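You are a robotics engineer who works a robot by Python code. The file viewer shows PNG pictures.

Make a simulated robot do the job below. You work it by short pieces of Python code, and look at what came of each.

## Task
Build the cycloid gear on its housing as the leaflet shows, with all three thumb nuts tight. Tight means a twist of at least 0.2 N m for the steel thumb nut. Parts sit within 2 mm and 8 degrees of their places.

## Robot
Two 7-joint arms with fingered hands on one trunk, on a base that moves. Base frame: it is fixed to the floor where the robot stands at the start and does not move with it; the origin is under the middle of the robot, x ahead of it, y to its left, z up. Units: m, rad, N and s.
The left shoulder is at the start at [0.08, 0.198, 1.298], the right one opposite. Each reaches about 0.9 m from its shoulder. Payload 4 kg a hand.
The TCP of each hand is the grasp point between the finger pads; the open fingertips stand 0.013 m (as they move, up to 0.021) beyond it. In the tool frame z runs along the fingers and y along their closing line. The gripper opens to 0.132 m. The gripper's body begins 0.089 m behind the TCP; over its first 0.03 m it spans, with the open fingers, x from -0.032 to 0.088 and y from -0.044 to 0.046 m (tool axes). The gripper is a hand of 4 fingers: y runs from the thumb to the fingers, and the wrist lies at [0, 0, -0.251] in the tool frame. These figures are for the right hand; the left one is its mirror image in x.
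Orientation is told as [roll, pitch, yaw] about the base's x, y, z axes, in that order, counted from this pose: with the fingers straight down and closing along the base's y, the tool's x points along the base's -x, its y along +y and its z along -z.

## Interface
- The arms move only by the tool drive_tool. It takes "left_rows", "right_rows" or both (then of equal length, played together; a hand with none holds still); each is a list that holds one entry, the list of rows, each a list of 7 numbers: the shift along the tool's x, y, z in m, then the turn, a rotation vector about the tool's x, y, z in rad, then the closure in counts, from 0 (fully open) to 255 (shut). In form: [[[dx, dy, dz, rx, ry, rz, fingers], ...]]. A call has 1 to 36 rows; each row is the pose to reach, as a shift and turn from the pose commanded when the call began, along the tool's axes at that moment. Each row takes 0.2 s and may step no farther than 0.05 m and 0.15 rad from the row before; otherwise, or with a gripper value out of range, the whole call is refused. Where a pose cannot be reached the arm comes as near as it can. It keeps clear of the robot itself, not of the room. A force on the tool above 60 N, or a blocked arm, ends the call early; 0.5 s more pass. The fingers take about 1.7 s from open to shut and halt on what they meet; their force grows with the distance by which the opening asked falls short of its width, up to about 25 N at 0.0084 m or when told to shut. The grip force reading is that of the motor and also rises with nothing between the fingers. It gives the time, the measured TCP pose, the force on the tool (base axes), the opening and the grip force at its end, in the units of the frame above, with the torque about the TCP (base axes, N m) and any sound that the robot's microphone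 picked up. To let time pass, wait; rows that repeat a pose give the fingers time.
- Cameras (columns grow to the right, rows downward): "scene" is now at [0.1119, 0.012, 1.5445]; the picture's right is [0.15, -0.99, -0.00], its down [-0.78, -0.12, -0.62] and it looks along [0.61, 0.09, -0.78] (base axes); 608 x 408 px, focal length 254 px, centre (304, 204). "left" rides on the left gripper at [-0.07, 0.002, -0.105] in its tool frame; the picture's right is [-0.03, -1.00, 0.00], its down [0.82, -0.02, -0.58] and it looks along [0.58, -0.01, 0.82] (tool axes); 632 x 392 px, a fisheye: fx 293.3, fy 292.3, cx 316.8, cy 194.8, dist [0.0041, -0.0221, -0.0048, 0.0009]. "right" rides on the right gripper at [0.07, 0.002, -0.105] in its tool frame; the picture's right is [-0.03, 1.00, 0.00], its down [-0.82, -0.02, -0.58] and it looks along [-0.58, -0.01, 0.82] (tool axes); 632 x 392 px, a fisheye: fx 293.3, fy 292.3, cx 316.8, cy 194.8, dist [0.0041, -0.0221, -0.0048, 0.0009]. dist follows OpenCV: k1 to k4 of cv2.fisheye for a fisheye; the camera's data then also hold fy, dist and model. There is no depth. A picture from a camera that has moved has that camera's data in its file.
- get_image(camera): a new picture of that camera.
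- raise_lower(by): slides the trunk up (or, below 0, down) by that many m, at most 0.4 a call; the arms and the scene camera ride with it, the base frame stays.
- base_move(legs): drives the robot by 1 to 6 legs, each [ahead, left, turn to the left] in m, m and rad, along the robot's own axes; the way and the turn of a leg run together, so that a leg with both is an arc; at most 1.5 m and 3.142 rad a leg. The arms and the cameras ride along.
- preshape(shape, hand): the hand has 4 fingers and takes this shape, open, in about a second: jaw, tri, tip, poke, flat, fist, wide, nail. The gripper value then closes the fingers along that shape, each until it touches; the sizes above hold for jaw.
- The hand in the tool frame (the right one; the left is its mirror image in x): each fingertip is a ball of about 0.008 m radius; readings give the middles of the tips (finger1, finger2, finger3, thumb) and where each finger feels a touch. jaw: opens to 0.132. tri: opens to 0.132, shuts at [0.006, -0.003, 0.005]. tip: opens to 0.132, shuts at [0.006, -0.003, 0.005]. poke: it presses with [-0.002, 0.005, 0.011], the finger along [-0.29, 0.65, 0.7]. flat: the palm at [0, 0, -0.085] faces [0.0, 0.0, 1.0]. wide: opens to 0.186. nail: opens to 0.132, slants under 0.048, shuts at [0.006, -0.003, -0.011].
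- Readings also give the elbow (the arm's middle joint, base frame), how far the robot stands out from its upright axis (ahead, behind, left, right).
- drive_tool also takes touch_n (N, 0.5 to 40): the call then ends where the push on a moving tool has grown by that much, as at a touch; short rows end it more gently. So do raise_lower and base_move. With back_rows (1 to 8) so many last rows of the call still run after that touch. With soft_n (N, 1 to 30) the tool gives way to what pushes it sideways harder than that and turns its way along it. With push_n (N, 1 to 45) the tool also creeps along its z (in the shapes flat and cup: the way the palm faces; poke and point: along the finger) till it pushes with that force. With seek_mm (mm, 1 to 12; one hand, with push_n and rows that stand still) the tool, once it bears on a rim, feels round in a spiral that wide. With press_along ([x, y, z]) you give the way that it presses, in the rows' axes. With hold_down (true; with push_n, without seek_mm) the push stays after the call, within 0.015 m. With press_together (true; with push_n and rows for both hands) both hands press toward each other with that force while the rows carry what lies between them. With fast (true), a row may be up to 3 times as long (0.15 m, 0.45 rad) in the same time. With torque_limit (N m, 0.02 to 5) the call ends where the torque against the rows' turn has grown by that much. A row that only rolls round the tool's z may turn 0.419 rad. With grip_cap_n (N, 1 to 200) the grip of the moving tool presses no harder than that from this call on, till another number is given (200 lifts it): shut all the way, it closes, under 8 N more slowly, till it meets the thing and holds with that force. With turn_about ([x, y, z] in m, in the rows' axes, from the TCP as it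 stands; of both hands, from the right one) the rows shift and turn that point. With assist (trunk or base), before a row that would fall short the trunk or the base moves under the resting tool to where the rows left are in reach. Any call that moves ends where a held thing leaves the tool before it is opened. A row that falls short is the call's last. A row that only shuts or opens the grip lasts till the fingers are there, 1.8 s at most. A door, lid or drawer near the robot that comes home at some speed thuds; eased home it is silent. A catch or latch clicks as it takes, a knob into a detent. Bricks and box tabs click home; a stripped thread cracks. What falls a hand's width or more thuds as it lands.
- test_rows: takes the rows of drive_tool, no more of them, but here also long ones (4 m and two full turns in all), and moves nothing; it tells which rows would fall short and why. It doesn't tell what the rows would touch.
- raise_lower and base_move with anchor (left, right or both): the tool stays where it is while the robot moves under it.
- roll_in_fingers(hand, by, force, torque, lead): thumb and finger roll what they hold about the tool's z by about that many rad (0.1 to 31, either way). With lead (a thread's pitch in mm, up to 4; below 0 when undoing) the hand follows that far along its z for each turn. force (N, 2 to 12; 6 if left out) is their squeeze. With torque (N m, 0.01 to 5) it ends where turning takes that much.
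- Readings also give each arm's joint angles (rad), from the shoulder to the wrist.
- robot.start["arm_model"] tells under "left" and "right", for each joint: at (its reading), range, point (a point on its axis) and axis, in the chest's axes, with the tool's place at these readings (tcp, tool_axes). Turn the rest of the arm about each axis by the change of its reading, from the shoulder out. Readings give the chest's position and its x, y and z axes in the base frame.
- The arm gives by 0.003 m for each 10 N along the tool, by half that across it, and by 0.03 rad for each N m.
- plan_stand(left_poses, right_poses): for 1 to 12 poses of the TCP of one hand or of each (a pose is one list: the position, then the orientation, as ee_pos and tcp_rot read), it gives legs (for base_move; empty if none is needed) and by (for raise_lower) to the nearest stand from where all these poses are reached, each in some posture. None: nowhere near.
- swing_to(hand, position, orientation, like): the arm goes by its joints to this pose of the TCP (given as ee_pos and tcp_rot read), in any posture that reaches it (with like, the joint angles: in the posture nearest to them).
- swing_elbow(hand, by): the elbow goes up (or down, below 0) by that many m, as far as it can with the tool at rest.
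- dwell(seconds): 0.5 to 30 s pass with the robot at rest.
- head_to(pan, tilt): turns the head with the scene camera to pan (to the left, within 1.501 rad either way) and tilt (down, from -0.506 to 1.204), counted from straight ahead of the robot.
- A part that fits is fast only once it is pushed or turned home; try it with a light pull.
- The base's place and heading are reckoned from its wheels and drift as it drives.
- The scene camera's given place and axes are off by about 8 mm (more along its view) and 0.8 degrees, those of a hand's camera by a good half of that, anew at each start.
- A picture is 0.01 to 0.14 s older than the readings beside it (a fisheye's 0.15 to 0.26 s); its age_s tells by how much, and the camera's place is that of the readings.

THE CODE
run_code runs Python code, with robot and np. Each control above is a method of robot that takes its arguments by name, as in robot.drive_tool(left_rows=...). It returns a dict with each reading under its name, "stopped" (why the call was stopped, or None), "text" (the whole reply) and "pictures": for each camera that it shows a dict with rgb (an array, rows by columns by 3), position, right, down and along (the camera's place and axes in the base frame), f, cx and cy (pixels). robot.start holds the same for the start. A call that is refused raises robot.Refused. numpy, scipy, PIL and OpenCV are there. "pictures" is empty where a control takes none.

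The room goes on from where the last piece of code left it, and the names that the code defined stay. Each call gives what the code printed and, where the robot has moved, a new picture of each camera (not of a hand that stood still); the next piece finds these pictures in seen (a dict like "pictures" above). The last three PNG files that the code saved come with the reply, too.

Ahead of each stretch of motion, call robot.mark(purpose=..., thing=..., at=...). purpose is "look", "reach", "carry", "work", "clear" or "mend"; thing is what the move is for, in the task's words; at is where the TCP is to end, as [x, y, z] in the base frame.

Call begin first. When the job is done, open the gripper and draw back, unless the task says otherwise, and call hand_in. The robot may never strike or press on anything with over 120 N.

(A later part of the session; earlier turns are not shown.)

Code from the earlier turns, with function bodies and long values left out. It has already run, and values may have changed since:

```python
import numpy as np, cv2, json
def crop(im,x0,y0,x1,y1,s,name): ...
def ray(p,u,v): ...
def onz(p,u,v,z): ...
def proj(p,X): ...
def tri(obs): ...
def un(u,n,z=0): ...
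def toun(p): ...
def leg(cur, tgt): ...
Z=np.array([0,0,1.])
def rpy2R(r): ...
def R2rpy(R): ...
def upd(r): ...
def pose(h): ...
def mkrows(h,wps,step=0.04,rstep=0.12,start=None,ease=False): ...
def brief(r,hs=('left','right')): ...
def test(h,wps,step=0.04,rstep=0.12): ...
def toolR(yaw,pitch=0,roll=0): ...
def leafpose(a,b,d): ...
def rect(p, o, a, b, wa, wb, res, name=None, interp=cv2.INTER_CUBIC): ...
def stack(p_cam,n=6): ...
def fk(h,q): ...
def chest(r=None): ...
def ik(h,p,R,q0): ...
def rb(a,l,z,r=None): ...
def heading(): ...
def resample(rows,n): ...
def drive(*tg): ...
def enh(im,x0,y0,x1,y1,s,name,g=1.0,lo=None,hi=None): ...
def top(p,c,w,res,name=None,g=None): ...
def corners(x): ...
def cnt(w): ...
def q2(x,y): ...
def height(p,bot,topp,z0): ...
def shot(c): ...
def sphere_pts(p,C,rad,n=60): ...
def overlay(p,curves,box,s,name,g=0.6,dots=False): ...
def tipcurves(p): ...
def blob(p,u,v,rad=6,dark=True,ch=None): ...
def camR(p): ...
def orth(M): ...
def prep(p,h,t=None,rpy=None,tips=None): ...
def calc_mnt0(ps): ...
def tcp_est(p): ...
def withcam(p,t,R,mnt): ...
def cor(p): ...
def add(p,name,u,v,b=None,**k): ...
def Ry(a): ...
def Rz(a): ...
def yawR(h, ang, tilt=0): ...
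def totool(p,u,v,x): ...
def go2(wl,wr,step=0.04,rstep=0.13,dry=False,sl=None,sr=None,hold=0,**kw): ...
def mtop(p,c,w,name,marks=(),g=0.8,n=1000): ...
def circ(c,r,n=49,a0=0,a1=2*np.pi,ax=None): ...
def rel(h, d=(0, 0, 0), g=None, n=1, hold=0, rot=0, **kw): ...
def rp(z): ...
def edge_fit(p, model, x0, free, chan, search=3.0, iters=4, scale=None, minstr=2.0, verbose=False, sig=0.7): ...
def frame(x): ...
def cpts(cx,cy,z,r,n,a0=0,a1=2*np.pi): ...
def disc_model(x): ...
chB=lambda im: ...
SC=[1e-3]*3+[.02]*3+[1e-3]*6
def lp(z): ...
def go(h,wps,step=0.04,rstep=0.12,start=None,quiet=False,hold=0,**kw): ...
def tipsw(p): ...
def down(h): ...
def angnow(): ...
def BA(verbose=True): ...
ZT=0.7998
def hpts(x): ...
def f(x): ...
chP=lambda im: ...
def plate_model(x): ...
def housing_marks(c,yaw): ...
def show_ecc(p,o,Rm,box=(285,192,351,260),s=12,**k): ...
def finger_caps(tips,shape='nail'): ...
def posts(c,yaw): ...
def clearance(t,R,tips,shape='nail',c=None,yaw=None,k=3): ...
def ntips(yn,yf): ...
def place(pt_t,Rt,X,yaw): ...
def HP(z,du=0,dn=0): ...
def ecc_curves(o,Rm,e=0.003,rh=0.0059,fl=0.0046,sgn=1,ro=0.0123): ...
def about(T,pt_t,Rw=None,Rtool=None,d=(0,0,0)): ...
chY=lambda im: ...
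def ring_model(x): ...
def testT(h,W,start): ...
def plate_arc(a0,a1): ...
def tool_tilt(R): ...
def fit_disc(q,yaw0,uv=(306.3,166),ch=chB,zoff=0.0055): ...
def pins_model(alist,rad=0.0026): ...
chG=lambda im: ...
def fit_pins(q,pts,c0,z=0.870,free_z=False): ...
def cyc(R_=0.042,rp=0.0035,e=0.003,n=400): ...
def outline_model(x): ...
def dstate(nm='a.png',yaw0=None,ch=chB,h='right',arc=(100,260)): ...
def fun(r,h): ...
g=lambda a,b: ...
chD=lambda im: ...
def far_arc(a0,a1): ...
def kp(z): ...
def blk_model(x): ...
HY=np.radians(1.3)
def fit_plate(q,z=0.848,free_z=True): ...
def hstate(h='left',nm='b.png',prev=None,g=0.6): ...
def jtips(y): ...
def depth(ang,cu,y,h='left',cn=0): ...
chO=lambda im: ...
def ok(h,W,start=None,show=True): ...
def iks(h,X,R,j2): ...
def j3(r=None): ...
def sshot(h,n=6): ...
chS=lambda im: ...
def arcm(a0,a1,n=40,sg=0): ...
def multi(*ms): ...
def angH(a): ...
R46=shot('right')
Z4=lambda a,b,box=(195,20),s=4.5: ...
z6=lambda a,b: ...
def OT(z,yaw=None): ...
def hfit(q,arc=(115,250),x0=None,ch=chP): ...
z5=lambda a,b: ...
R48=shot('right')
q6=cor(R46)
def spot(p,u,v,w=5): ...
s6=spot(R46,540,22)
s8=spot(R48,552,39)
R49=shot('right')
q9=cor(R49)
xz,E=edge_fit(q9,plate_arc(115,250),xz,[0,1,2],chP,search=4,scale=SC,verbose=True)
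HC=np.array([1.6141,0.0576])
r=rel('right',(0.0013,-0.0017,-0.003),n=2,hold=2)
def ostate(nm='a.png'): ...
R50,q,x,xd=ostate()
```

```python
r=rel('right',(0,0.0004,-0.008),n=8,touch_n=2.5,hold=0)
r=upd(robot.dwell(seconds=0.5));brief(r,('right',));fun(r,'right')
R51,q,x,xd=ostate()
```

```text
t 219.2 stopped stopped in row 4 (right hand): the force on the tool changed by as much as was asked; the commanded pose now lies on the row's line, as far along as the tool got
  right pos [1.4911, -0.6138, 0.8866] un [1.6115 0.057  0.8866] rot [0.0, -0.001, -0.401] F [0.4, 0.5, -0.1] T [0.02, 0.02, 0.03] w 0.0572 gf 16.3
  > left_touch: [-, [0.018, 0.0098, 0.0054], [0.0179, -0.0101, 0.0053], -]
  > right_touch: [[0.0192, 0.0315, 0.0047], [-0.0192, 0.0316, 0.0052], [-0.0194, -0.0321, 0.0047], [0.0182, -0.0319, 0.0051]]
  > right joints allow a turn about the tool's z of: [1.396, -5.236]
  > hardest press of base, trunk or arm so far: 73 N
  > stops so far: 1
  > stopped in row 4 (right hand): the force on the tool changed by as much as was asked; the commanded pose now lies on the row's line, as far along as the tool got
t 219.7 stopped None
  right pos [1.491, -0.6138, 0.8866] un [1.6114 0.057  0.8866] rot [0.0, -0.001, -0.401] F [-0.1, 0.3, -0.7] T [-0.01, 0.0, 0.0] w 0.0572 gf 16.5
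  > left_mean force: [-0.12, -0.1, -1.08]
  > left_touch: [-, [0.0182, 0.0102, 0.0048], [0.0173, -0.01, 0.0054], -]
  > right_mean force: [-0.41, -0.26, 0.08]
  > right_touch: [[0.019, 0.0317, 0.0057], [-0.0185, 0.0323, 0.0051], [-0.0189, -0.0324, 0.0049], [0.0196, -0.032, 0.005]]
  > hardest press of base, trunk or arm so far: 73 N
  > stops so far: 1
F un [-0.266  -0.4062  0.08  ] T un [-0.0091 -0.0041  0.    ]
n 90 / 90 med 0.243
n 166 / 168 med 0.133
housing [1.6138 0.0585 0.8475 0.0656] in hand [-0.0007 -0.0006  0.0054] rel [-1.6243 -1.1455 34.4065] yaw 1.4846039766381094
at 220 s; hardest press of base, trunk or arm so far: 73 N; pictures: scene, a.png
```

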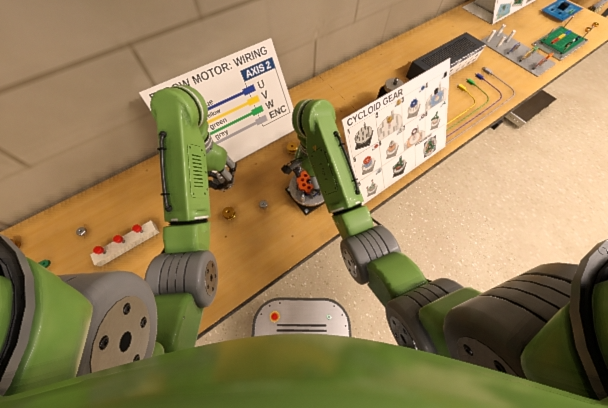

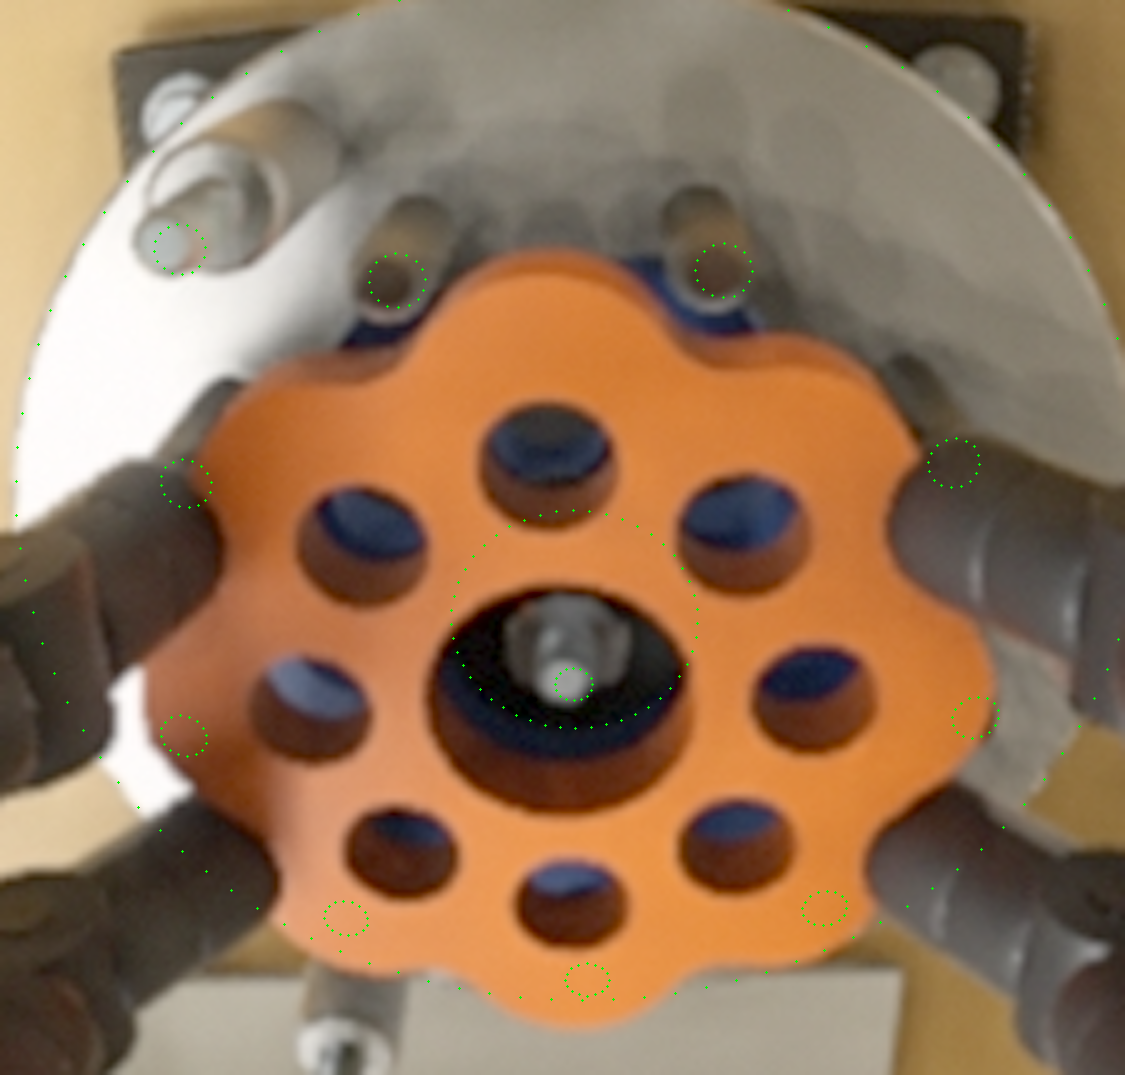

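```python
r=rel('right',(-0.0011,0.0007,0),n=1,hold=1)
r=rel('right',(0,0,-0.002),n=2,hold=2);fun(r,'right')
R52,q,x,xd=ostate()
L52=shot('left');enh(L52['rgb'],20,90,150,230,7,'b.png',0.8)
```

```text
t 220.6 stopped None
  right pos [1.4886, -0.6127, 0.8875] un [1.6088 0.057  0.8875] rot [0.001, 0.0, -0.404] F [0.6, 0.0, 1.1] T [0.05, -0.01, -0.05] w 0.0571 gf 16.6
  > left_touch: [-, [0.0181, 0.01, 0.0055], [0.0175, -0.0098, 0.0046], -]
  > right_touch: [[0.019, 0.0327, 0.0057], [-0.0188, 0.0322, 0.0048], [-0.0192, -0.0319, 0.0045], [0.0184, -0.0322, 0.0048]]
  > right joints allow a turn about the tool's z of: [1.222, -5.236]
  > hardest press of base, trunk or arm so far: 73 N
  > stops so far: 1
t 221.5 stopped None
  right pos [1.4885, -0.6123, 0.887] un [1.6085 0.0573 0.887 ] rot [0.007, -0.002, -0.403] F [1.8, -1.0, 3.2] T [0.21, 0.02, -0.07] w 0.0571 gf 16.8
  > left_mean force: [-0.62, 0.22, -0.61]
  > left_touch: [-, [0.018, 0.0096, 0.0043], [0.0184, -0.0105, 0.0052], -]
  > right_mean force: [1.06, -0.64, 4.62]
  > right_touch: [[0.0178, 0.0335, 0.007], [-0.0189, 0.0316, 0.0058], [-0.0185, -0.0327, 0.0053], [0.0197, -0.0317, 0.0048]]
  > right joints allow a turn about the tool's z of: [1.222, -5.236]
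  > hardest press of base, trunk or arm so far: 73 N
  > stops so far: 1
F un [ 1.2297 -0.1449  4.62  ] T un [ 0.183  0.105 -0.07 ]
n 86 / 90 med 0.238
n 166 / 168 med 0.132
housing [1.6134 0.058  0.8475 0.0656] in hand [-0.0007 -0.0006  0.0057] rel [-3.3519 -0.766  33.7138] yaw 1.2252588804812634
at 222 s; hardest press of base, trunk or arm so far: 73 N; pictures: scene, a.png, b.png
```

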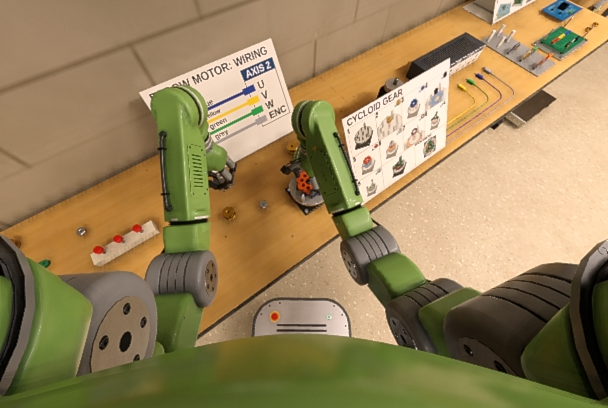

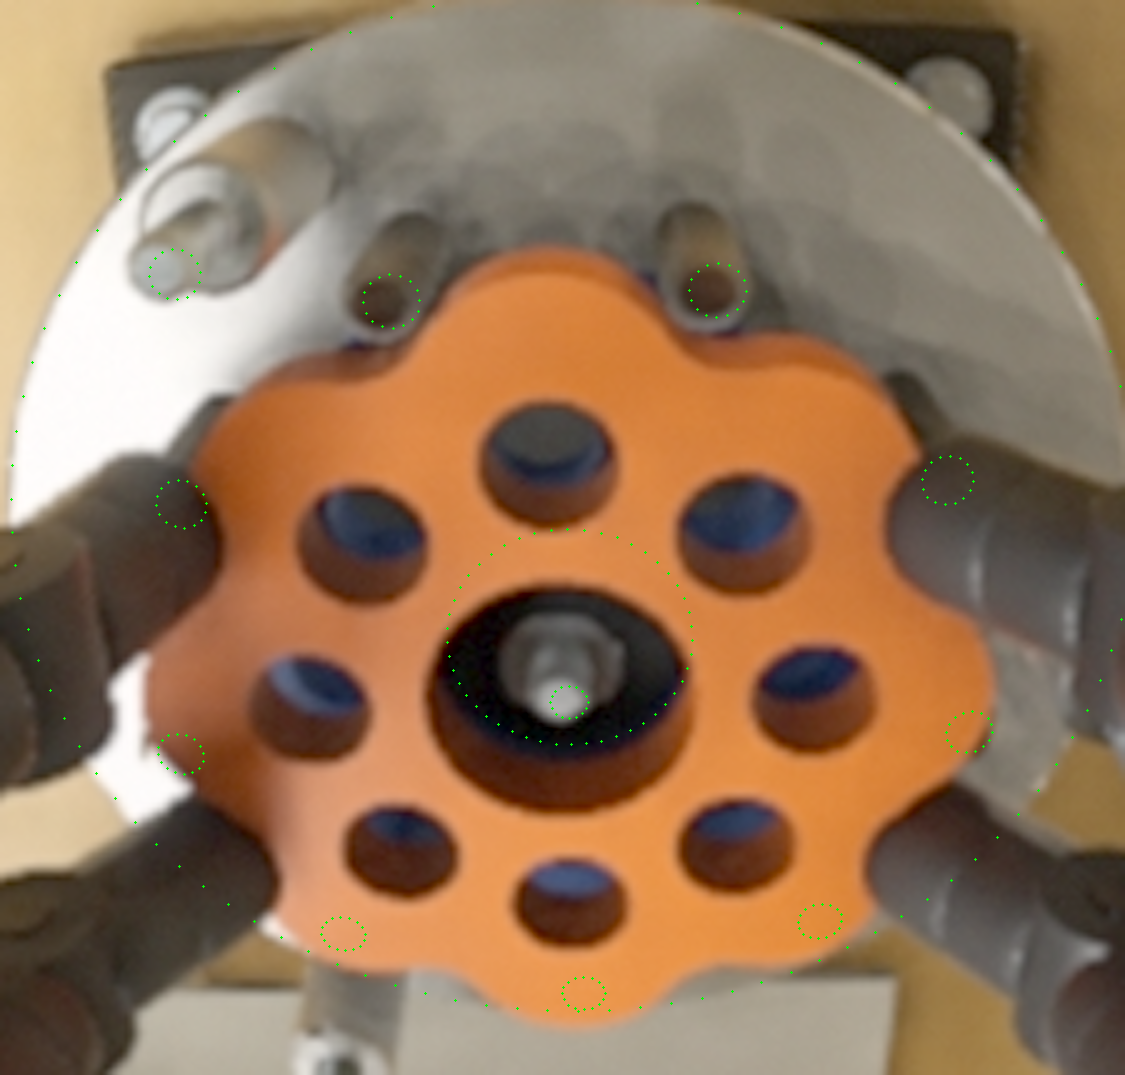

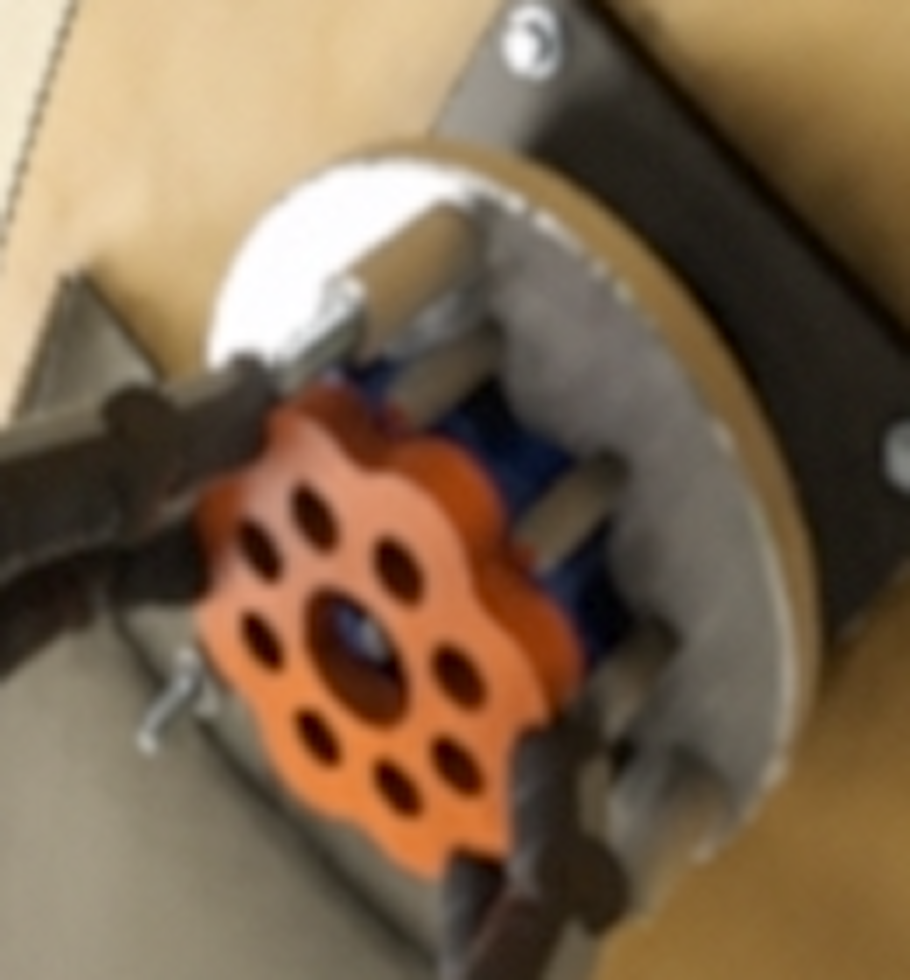

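```python
robot.mark(purpose='clear',thing='orange disc')
r=rel('right',(0.0004,0.0002,0.0008),n=1,hold=1);fun(r,'right')
r=rel('right',(0,0,0),g=cnt(0.074),n=2,hold=2)
R53=shot('right');q=cor(R53);x=hfit(q,x0=[HC[0],HC[1],0.8475,0.0656])
enh(R53['rgb'],195,30,420,245,5,'a.png',0.8)
L53=shot('left');enh(L53['rgb'],20,90,150,230,7,'b.png',0.8)
```

```text
t 222.0 stopped None
  right pos [1.4887, -0.6123, 0.8871] un [1.6087 0.0574 0.8871] rot [0.005, 0.001, -0.403] F [-0.5, 0.3, 1.7] T [0.12, 0.01, 0.01] w 0.0571 gf 15.6
  > left_touch: [-, [0.0181, 0.0101, 0.0053], [0.0184, -0.0092, 0.005], -]
  > right_touch: [[0.0191, 0.0332, 0.006], [-0.0194, 0.0325, 0.0052], [-0.0194, -0.0322, 0.0053], [0.0191, -0.0315, 0.005]]
  > right joints allow a turn about the tool's z of: [1.222, -5.236]
  > hardest press of base, trunk or arm so far: 73 N
  > stops so far: 1
F un [-0.5793  0.0667  1.7   ] T un [0.1052 0.0587 0.01  ]
t 223.6 stopped None
  right pos [1.4895, -0.6125, 0.8861] un [1.6095 0.0575 0.8861] rot [0.001, -0.002, -0.4] F [0.5, -0.1, -0.4] T [-0.04, -0.02, 0.02] w 0.0747 gf 0.0
  > left_mean force: [-0.18, 0.12, -0.88]
  > left_touch: [-, [0.0174, 0.0096, 0.0045], [0.0182, -0.0099, 0.0048], -]
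  > right_mean force: [-0.17, -0.32, 1.51]
  > right joints allow a turn about the tool's z of: [1.222, -5.236]
  > hardest press of base, trunk or arm so far: 73 N
  > stops so far: 1
n 89 / 90 med 0.247
at 224 s; hardest press of base, trunk or arm so far: 73 N; pictures: scene, right, a.png, b.png
```

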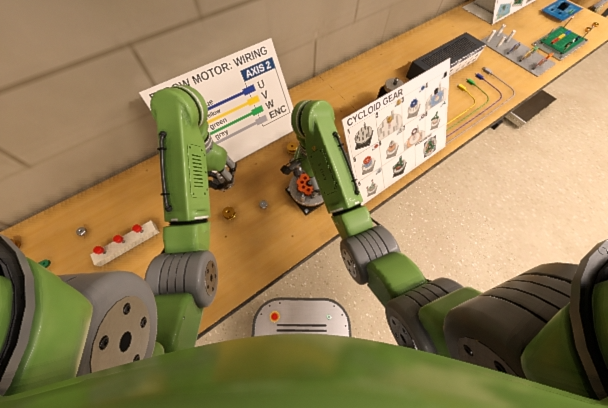

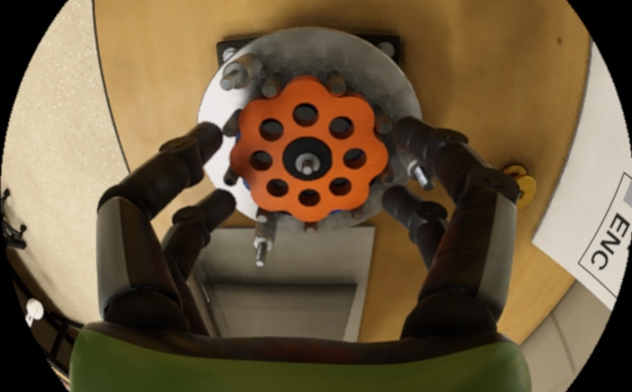

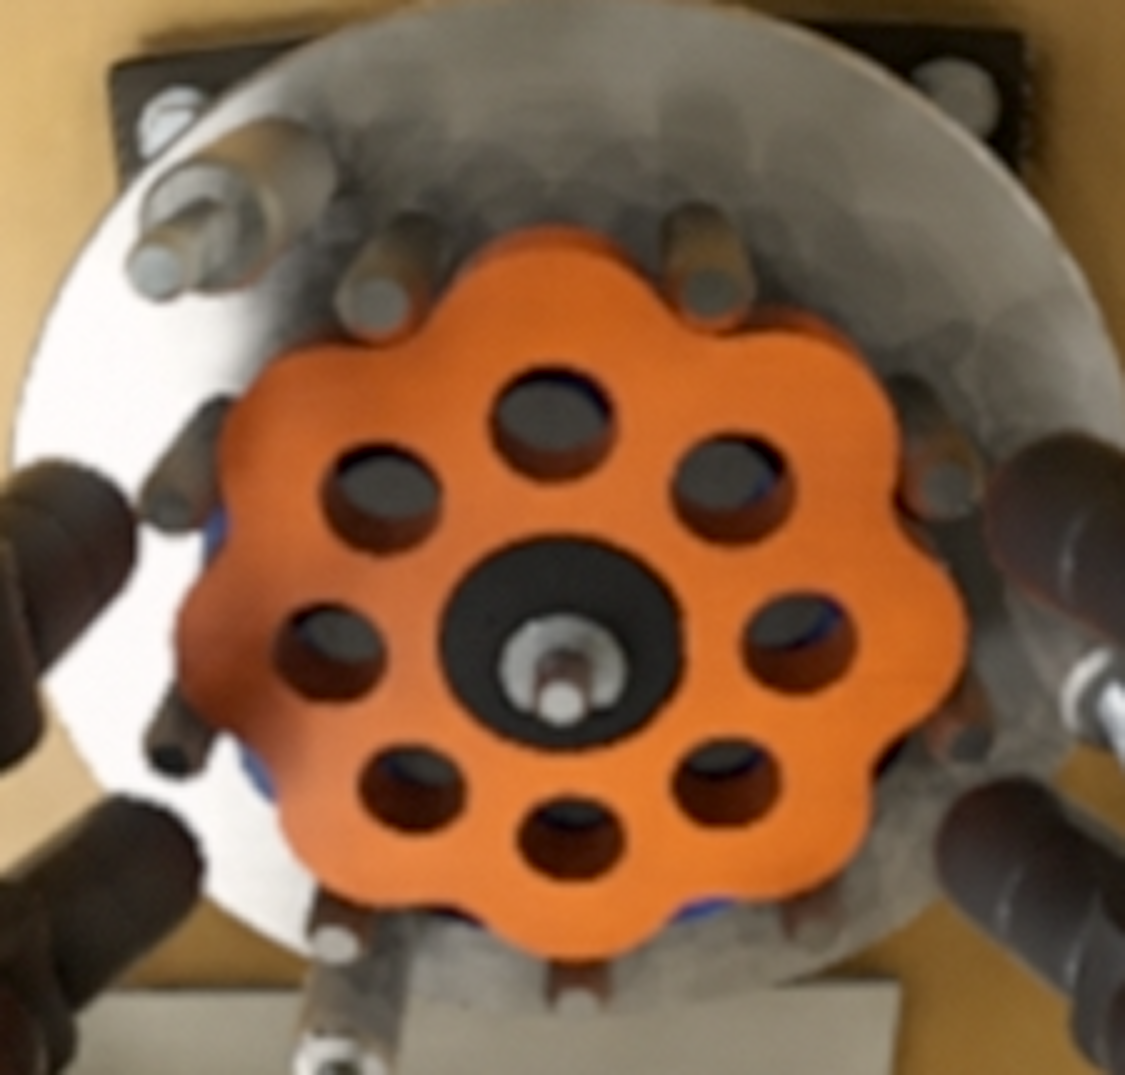

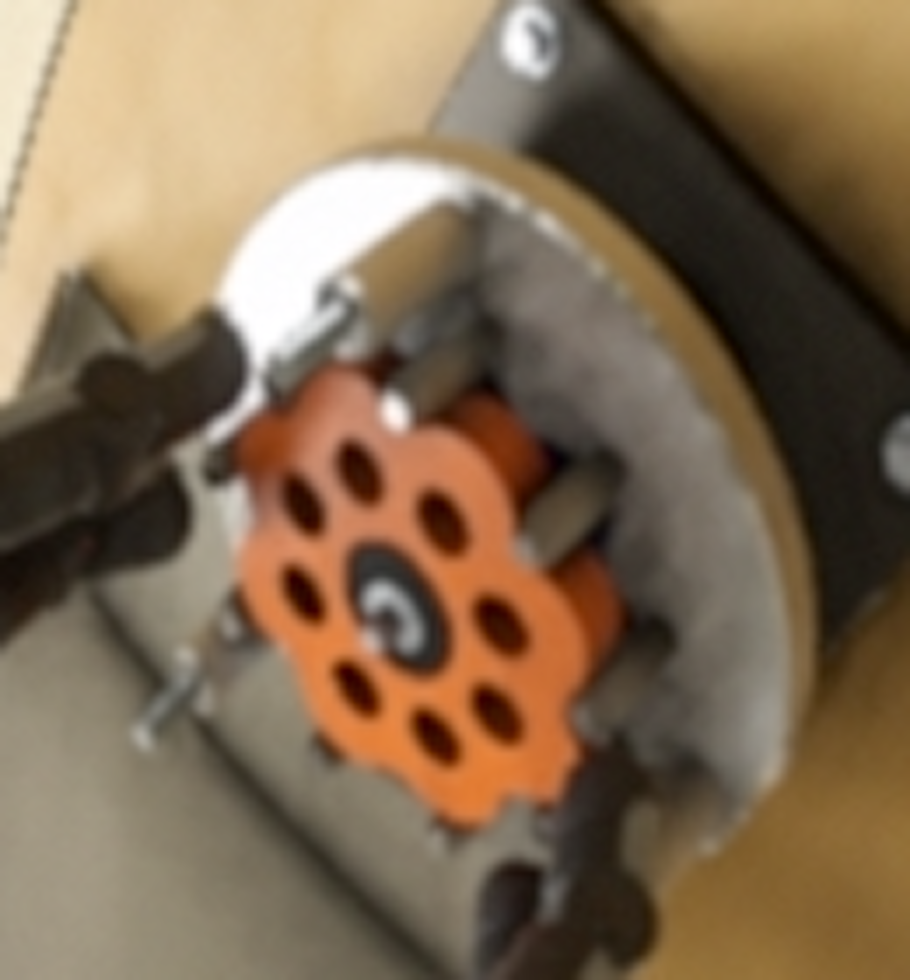

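```python
c=toun(onz(q,*Z4(562,643,(195,30),5),0.867))
xo,E=edge_fit(q,disc_model,[c[0],c[1],0.867,0,0,HY,0.0235,0.006,0.0126],[0,1,2,5,7,8],chO,search=3,scale=SC,verbose=True);print(xo,np.degrees(xo[5]),'rel',(xo[:3]-x[:3])*1000,x)
xo3,E=edge_fit(q,disc_model,xo,[0,1,2,3,4,5,7,8],chO,search=2,scale=SC,verbose=True);print(xo3,np.degrees(xo3[3:6]))
z5=lambda a,b:np.array(Z4(a,b,(195,30),5))
xp=fit_pins(q,{160:z5(712,290),200:z5(377,302),240:z5(170,510),280:z5(170,757),320:z5(336,942),0:z5(577,1003),120:z5(950,485),80:z5(968,742)},x[:2],z=0.872)
X,e=tri([(q,*z5(561,703)),(cor(L53),*Z4(372,632,(20,90),7))]);print('pilot top',toun(X),e,toun(onz(q,*z5(561,703),0.876)),toun(onz(q,*z5(563,668),0.8675)))
enh(R53['rgb'],240,95,380,215,8,'a.png',0.45)
```

```text
n 168 / 168 med 0.126
[1.6107 0.0581 0.8681 0.     0.     0.022  0.0235 0.0057 0.0122] 1.2617797868999456 rel [-2.6791 -0.8604 20.56  ] [1.6134 0.0589 0.8475 0.0656]
n 168 / 168 med 0.126
[1.6106 0.058  0.8681 0.0095 0.0023 0.0246 0.0235 0.0057 0.0122] [0.545  0.1307 1.4113]
pins [1.6127 0.0581 0.0245 0.0417] 1.4025099104646923 [ 0.02  0.16  0.64  0.02 -0.28 -0.48 -0.07  0.64 -0.27  0.01  0.21  0.05
 -0.58 -0.06  0.25 -0.27]
pilot top [1.616  0.0571 0.8693] [0.0007186795472043466, 0.0007186795472040254] [1.6123 0.058  0.876 ] [1.6132 0.058  0.8675]
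at 224 s; hardest press of base, trunk or arm so far: 73 N; pictures: a.png
```

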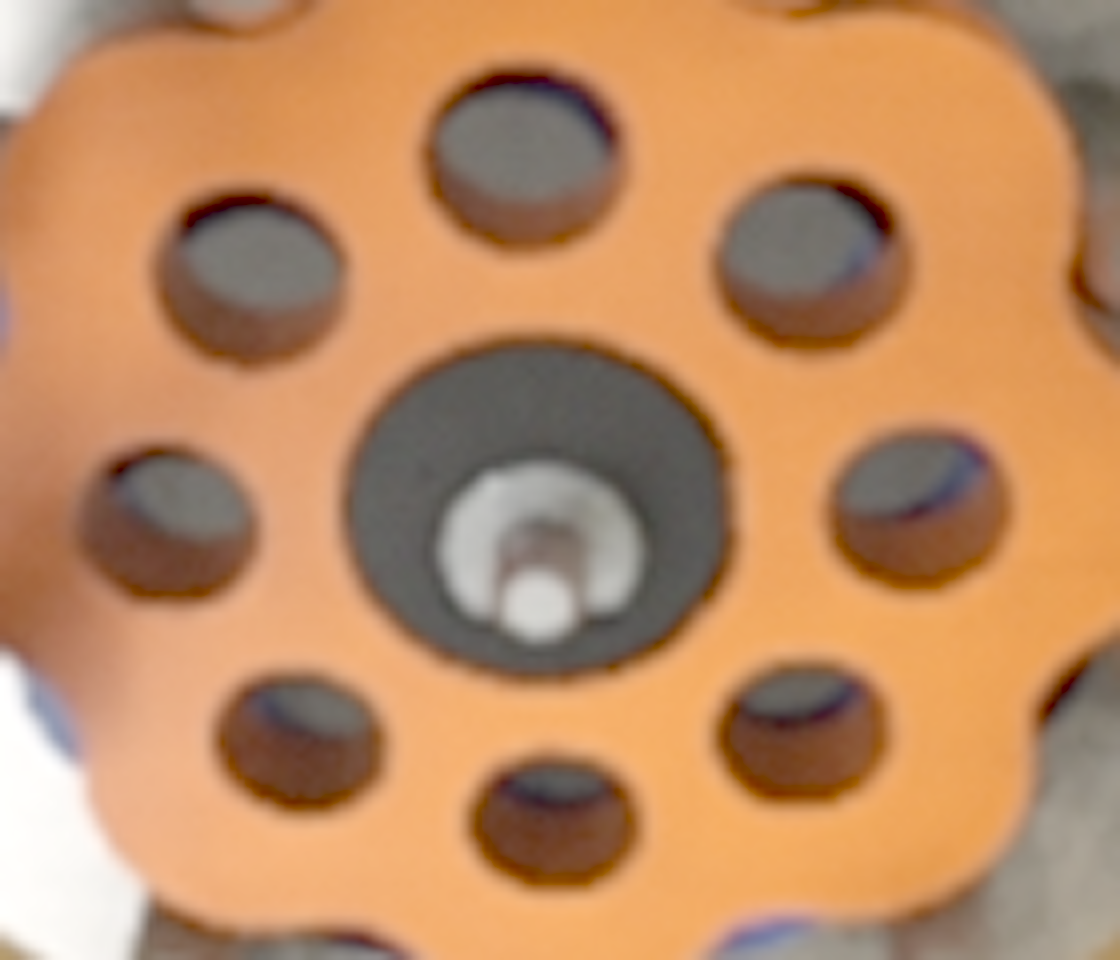

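```python
HC=np.array([1.6129,0.0581])
CJ=np.array([0.0178,0.0001,0.0497])   # centre of the pin tips in the left tool frame
def CT_(z,ang=46.3,du=0,dn=0):
    R=yawR('left',ang);return HP(z,du,dn)-R@CJ,R
tr,Rr_=pose('right')
wr=[(tr+Z*0.028,Rr_,None,0.03),(un(1.635,-0.045,0.918),yawR('right',26),None),(un(1.686,-0.085,0.92),yawR('right',55),cnt(0.06))]
wl=[(un(1.42,0.145,0.952),yawR('left',53),None,0.02),(*CT_(0.900),None)]
a=ok('right',wr);b=ok('left',wl+[(*CT_(0.85),None)]);go2(wl,wr,dry=True)
```

```text
9 every row is in reach
11 left hand would fall short: row 7, 8, 9, 10, 11 (row 7: the arm would meet the other arm; short by 0.012 m and 0.0 rad; no clear posture reaches the last pose from here; it does with the base 0.0 m ahead and -0.1 to the left; it does with the tool turned by [-0.209, -0.489, 0.0] rad about the base axes; with assist the robot looks for a place from which the rows are in reach)
9 every row is in reach
left fingertips at the last pose, as now bent (base frame): [[1.462, -0.63, 0.95], [1.5, -0.627, 0.945], [1.488, -0.599, 0.945], [1.458, -0.619, 0.948]]
right fingertips at the last pose, as now bent (base frame): [[1.462, -0.744, 0.916], [1.493, -0.727, 0.915], [1.538, -0.804, 0.915], [1.506, -0.822, 0.915]]
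at 224 s; hardest press of base, trunk or arm so far: 73 N; pictures: scene
```

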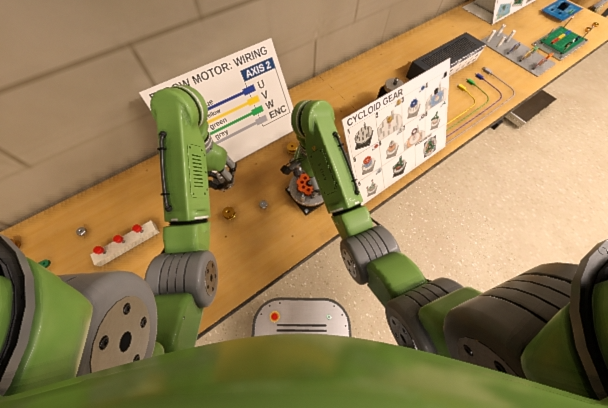

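```python
robot.mark(purpose='carry',thing='output carrier',at=[float(v) for v in CT_(0.852)[0]])
r=go2(wl,wr,hold=2);j3()
L54=shot('left');ql=cor(L54);R54=shot('right')
overlay(ql,[proj(ql,c) for c in housing_marks(HC,HY)],(215,20,420,250),4.5,'a.png',dots=True)
ok('left',[(*CT_(0.85),None)])
```

```text
t 226.7 stopped None
  left pos [1.4774, -0.6177, 0.9507] un [1.6006 0.0478 0.9507] rot [0.002, -0.003, -2.761] F [0.1, 0.2, -0.6] T [-0.03, 0.01, 0.0] w 0.0137 gf 11.7
  right pos [1.5005, -0.773, 0.9197] un [ 1.6858 -0.0841  0.9197] rot [-0.003, 0.003, 0.53] F [0.2, 0.7, 0.2] T [-0.01, -0.02, -0.02] w 0.0602 gf 0.1
  > left_mean force: [0.18, -0.01, -0.71]
  > left_touch: [-, [0.0177, 0.0101, 0.0056], [0.0178, -0.0099, 0.0045], -]
  > right_mean force: [0.07, -0.34, -0.13]
  > left joints allow a turn about the tool's z of: [4.014, -2.269]
  > right joints allow a turn about the tool's z of: [2.618, -3.665]
  > hardest press of base, trunk or arm so far: 73 N
  > stops so far: 1
  left [-0.482, 0.073, 0.929, 1.054, 1.869, 2.838, 0.63] j3 at [ 0.09   0.192 -0.167]
  right [-0.103, -0.51, 1.276, 1.239, 2.007, 2.683, 0.541] j3 at [-0.002 -0.206 -0.146]
2 every row is in reach
at 227 s; hardest press of base, trunk or arm so far: 73 N; pictures: scene, right, left, a.png
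```

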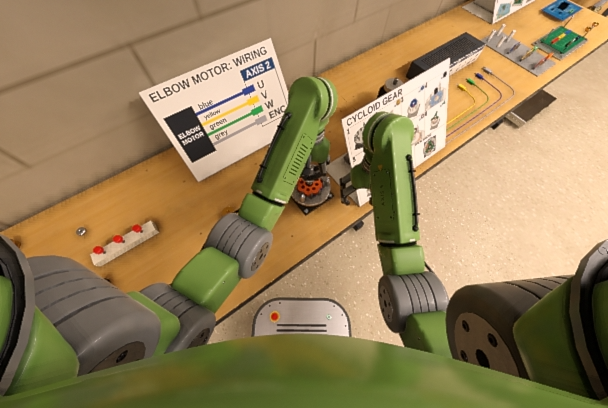

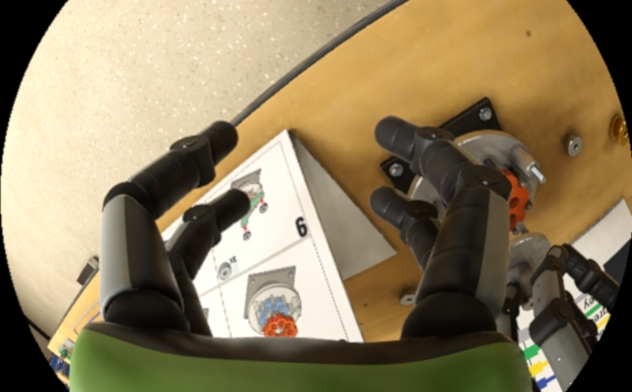

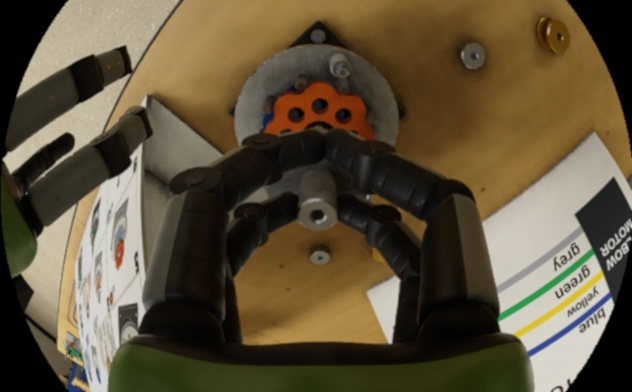

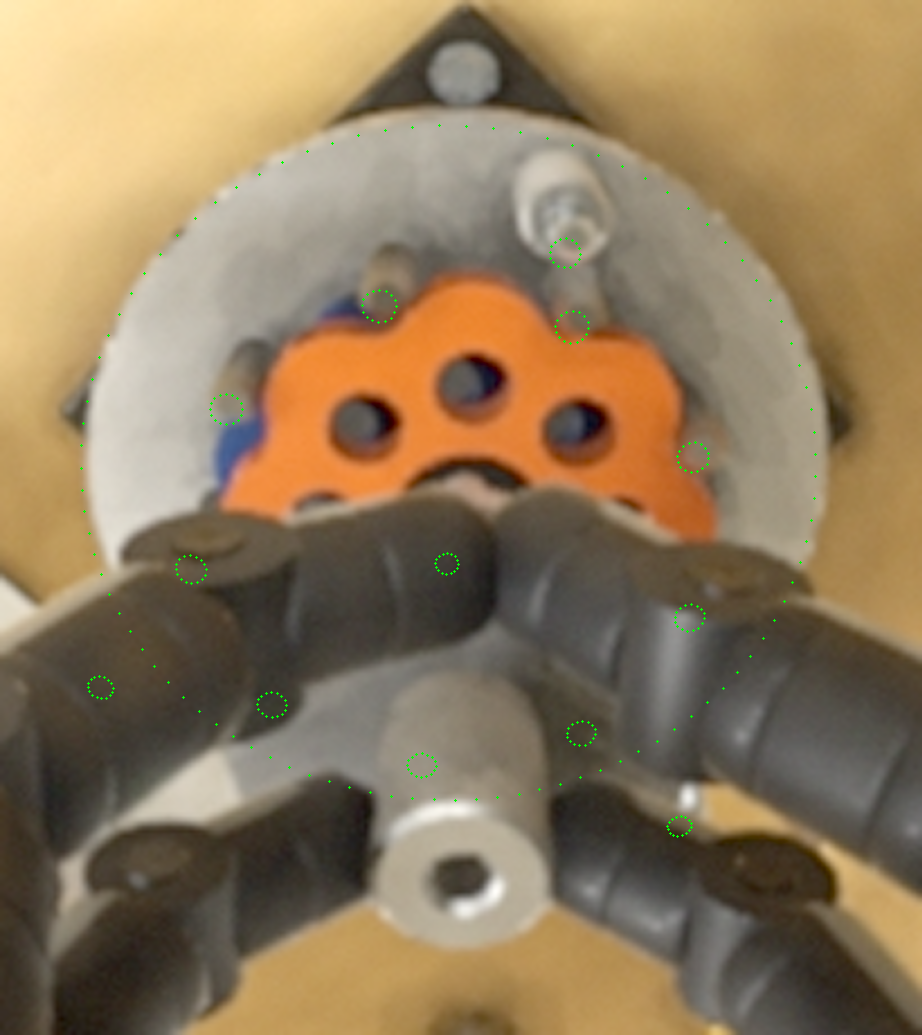

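```python
x=hfit(ql,arc=(140,315),x0=[HC[0]-0.002,HC[1]-0.001,0.8475,0.0656]);print(x)
xz,E=edge_fit(ql,plate_arc(140,315),x,[0,1,2],chP,search=2,scale=SC,verbose=True);print(xz)
def holes_model(ks):
    def m(x):
        o,Rm=frame(x);A=[cpts(x[6]*np.cos(k*np.pi/4),x[6]*np.sin(k*np.pi/4),0,x[7],24) for k in ks]
        P=np.vstack([a[0] for a in A]);Q=np.vstack([a[1] for a in A]);return o+P@Rm.T,o+Q@Rm.T,np.zeros(len(P))
    return m
xh,E=edge_fit(ql,holes_model([4,5,6]),[x[0]-0.0027,x[1],0.868,0,0,HY,0.0235,0.0058],[0,1,5,7],chO,search=3,scale=SC[:8],verbose=True);print(xh,np.degrees(xh[5]),(xh[:2]-x[:2])*1000)
t,R=ql['T']
xs,E=edge_fit(ql,arcm(-55,145),[*toun(t+R@np.array([0.0178,0,-0.0015])),0.0091],[0,1,3],lambda im:im.mean(2),search=2,scale=[1e-3]*4,verbose=True);print('shaft',xs,R.T@(un(*xs[:3])-t))
Rc=toun(t+R@CJ)
cur=[proj(ql,circ(un(*xs[:3]),xs[3])),proj(ql,circ(t+R@np.array([0.0178,0,0.029]),0.0311,97)),proj(ql,circ(t+R@np.array([0.0178,0,0.0335]),0.0311,97)),proj(ql,circ(t+R@(CJ+[-0.0235,0,0]),0.0028,17))]
overlay(ql,cur,(255,95,385,240),7,'a.png',dots=True)
enh(L54['rgb'],295,112,345,142,20,'b.png',0.7)
```

```text
n 89 / 90 med 0.236
[1.6104 0.0576 0.8475 0.0656]
n 89 / 90 med 0.136
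[1.6104 0.0576 0.848  0.0656]
n 72 / 72 med 0.134
[1.6082 0.058  0.868  0.     0.     0.0252 0.0235 0.0054] 1.441109199310448 [-2.1527  0.4185]
n 35 / 40 med 0.167
shaft [1.6123 0.0611 0.9513 0.0099] [ 0.0184 -0.0004 -0.0015]
at 227 s; hardest press of base, trunk or arm so far: 73 N; pictures: a.png, b.png
```

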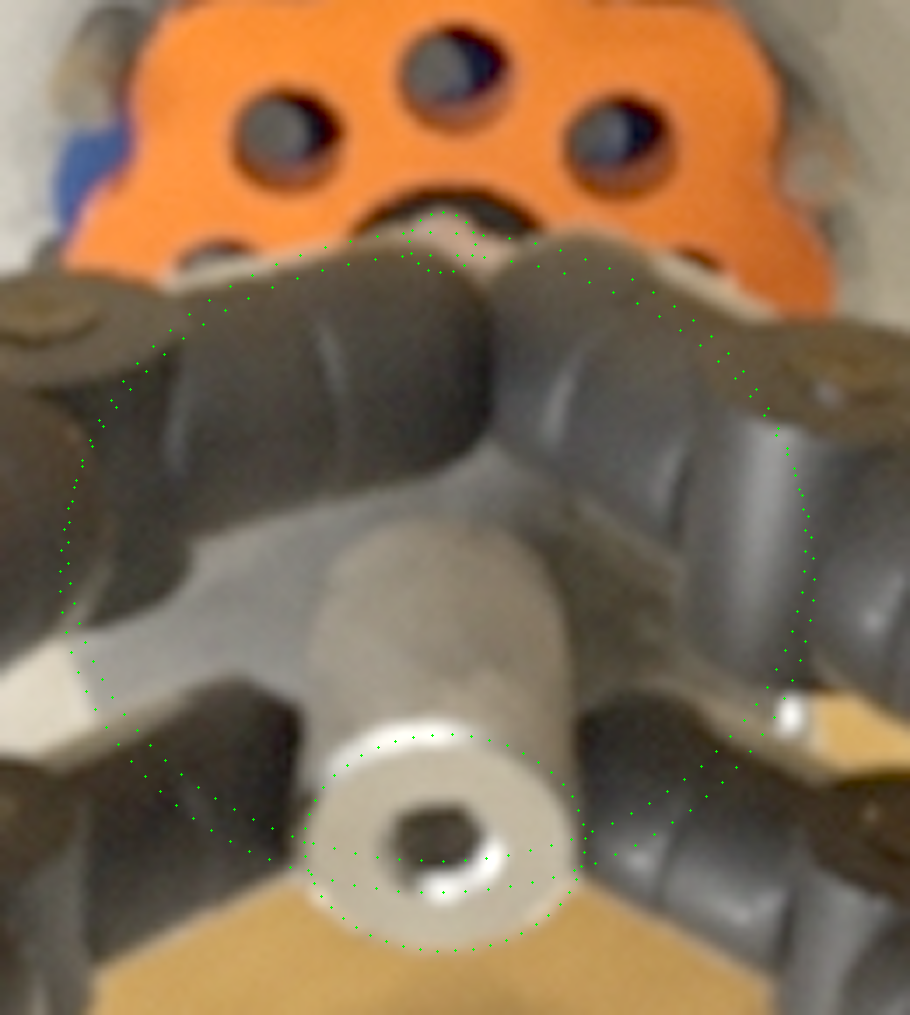

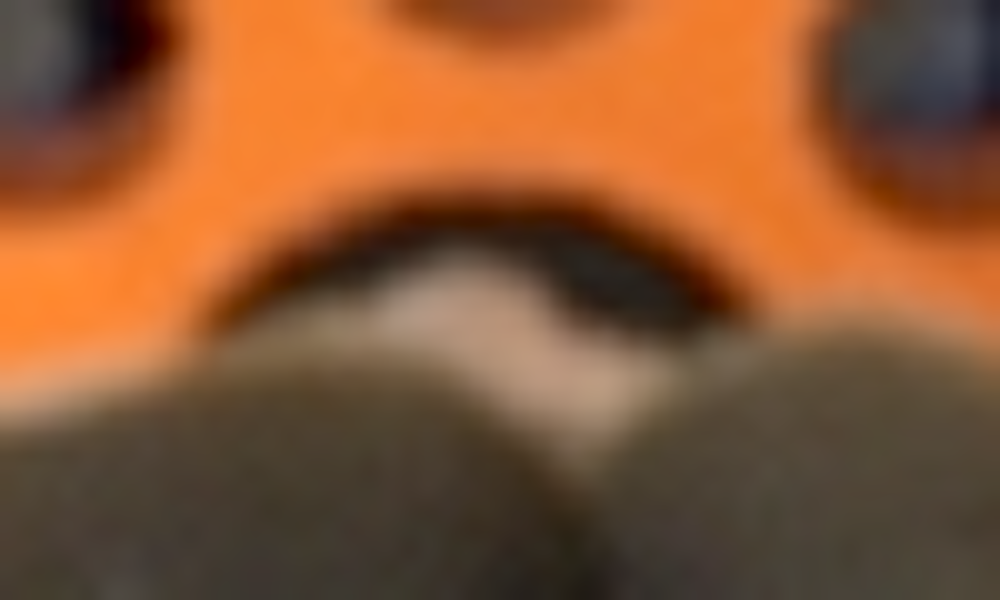

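```python
HC=np.array([1.6107,0.0580]);CJ=np.array([0.0179,0.0,0.0497])
W=[(*CT_(0.887,46.5),None,0.015),(*CT_(0.8725,46.5),None,0.008)]
r=go('left',W,start=ql['T'],hold=2)
def cstate(nm='a.png'):
    p=shot('left');ql=cor(p);t,R=ql['T']
    x=hfit(ql,arc=(150,305),x0=[HC[0],HC[1],0.848,0.0656])
    X=toun(t+R@CJ);yw=np.degrees(np.arctan2(*toun(R[:,0])[[1,0]]))
    print('housing',x,'tips',X,'rel',(X[:2]-x[:2])*1000,'ang',yw)
    cur=[proj(ql,circ(t+R@np.array([0.0184,0,-0.0015]),0.0099)),proj(ql,circ(t+R@(CJ+[-0.0235,0,0]),0.0028,17))]+[proj(ql,c) for c in housing_marks(x[:2],HY)]+[proj(ql,circ(un(x[0]-0.00275+0.0235*np.cos(HY+k*np.pi/4),x[1]+0.0235*np.sin(HY+k*np.pi/4),0.868),0.0058,25)) for k in (4,5,6)]
    overlay(ql,cur,(210,45,430,240),5,nm,dots=True);return p,ql,x
L55,ql,x=cstate()
enh(L55['rgb'],280,100,360,145,12,'b.png',0.7)
```

```text
t 227.8 stopped None
  left pos [1.4754, -0.6198, 0.9232] un [1.5997 0.0451 0.9232] rot [0.0, 0.003, -2.751] F [0.8, 0.1, -0.9] T [-0.04, 0.01, -0.01] w 0.0137 gf 11.9
  > left_mean force: [0.05, -0.04, -0.8]
  > left_touch: [-, [0.0175, 0.0109, 0.0053], [0.018, -0.0097, 0.0048], -]
  > right_mean force: [-0.14, 0.22, -0.15]
  > left joints allow a turn about the tool's z of: [4.189, -2.269]
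  > hardest press of base, trunk or arm so far: 73 N
  > stops so far: 1
n 89 / 90 med 0.244
housing [1.6128 0.0574 0.848  0.0656] tips [1.6123 0.0577 0.8727] rel [-0.5501  0.3047] ang 46.77029253672844
at 228 s; hardest press of base, trunk or arm so far: 73 N; pictures: scene, left, a.png, b.png
```

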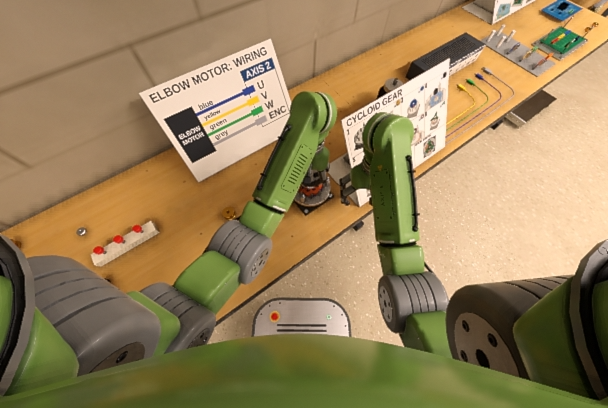

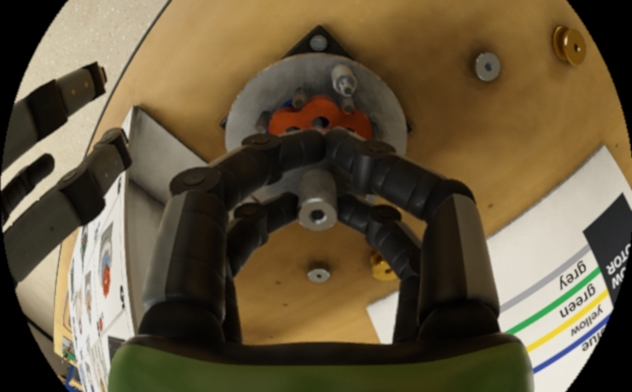

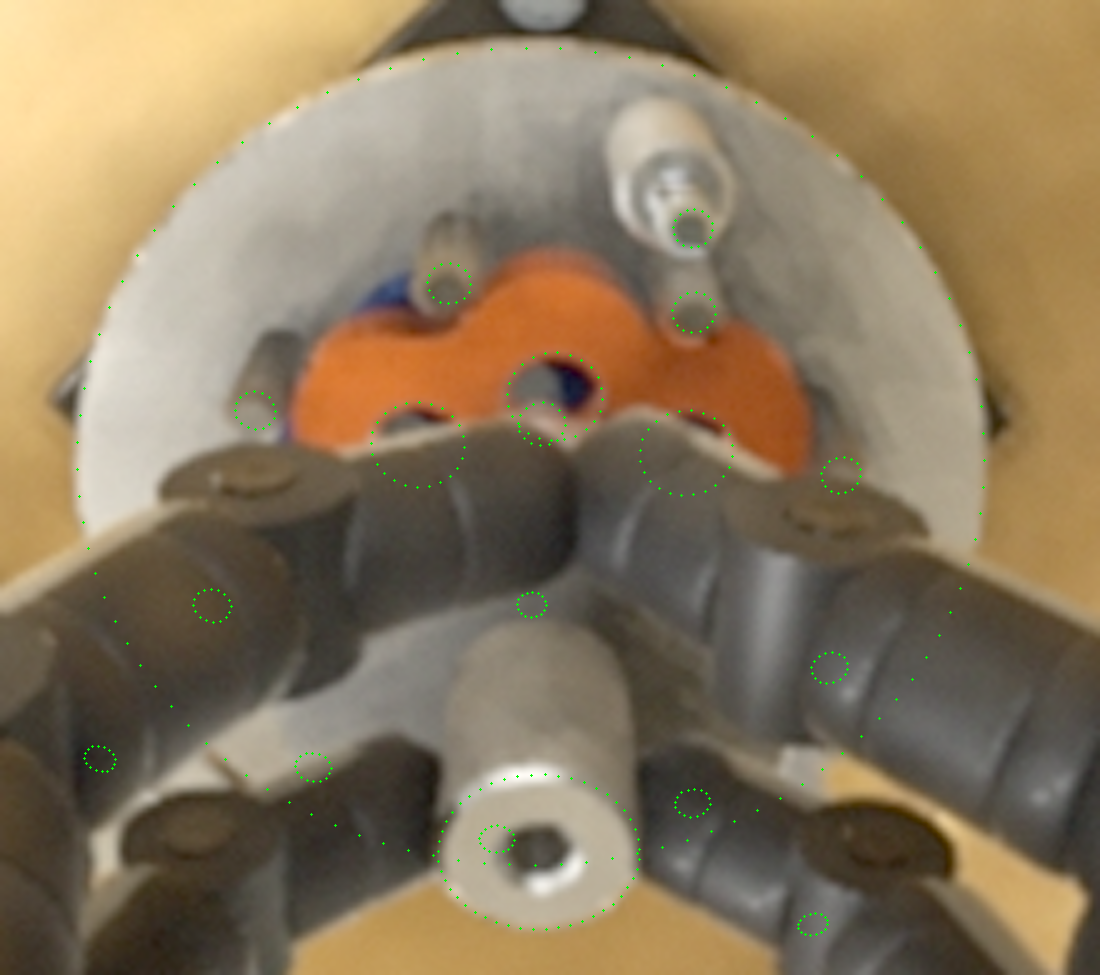

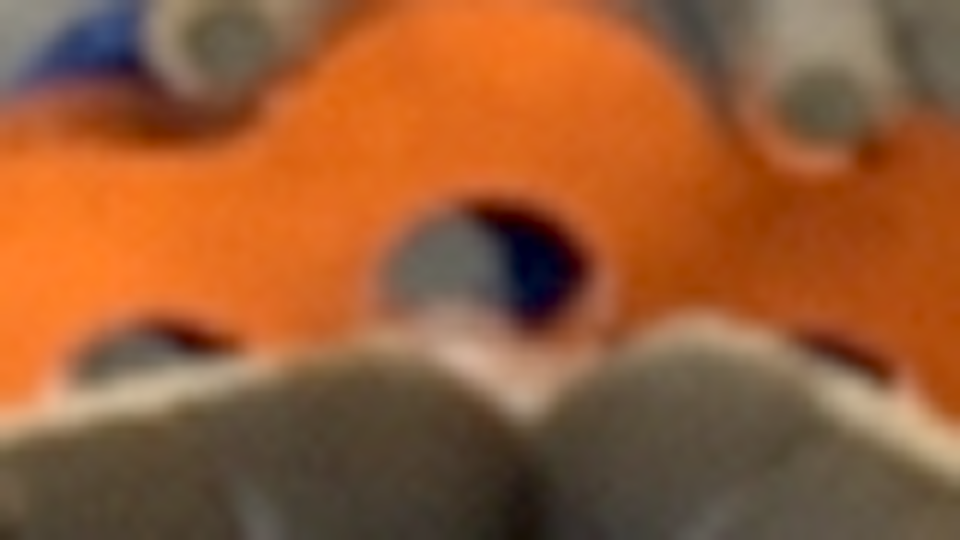

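```python
r=rel('left',(0.0002,0,-0.023),n=12,touch_n=3)
r=upd(robot.dwell(seconds=0.5));fun(r,'left')
L56,ql,x=cstate()
```

```text
t 231.0 stopped stopped in row 12 (left hand): the force on the tool changed by as much as was asked; the commanded pose now lies on the row's line, as far along as the tool got
  left pos [1.4761, -0.6206, 0.9016] un [1.6006 0.0446 0.9016] rot [-0.002, 0.005, -2.75] F [1.9, -0.5, 0.8] T [0.01, -0.04, 0.01] w 0.0111 gf 9.9
  > left_touch: [-, [0.018, 0.01, 0.0052], [0.0173, -0.0084, 0.0034], -]
  > left joints allow a turn about the tool's z of: [4.189, -2.269]
  > hardest press of base, trunk or arm so far: 73 N
  > stops so far: 1
  > stopped in row 12 (left hand): the force on the tool changed by as much as was asked; the commanded pose now lies on the row's line, as far along as the tool got
F un [1.5401 0.9622 1.34  ] T un [ 0.0165 -0.0364 -0.01  ]
n 88 / 90 med 0.24
housing [1.612  0.0562 0.848  0.0656] tips [1.6127 0.0574 0.8503] rel [0.6592 1.2039] ang 46.800551812833504
at 232 s; hardest press of base, trunk or arm so far: 73 N; pictures: scene, left, a.png
```

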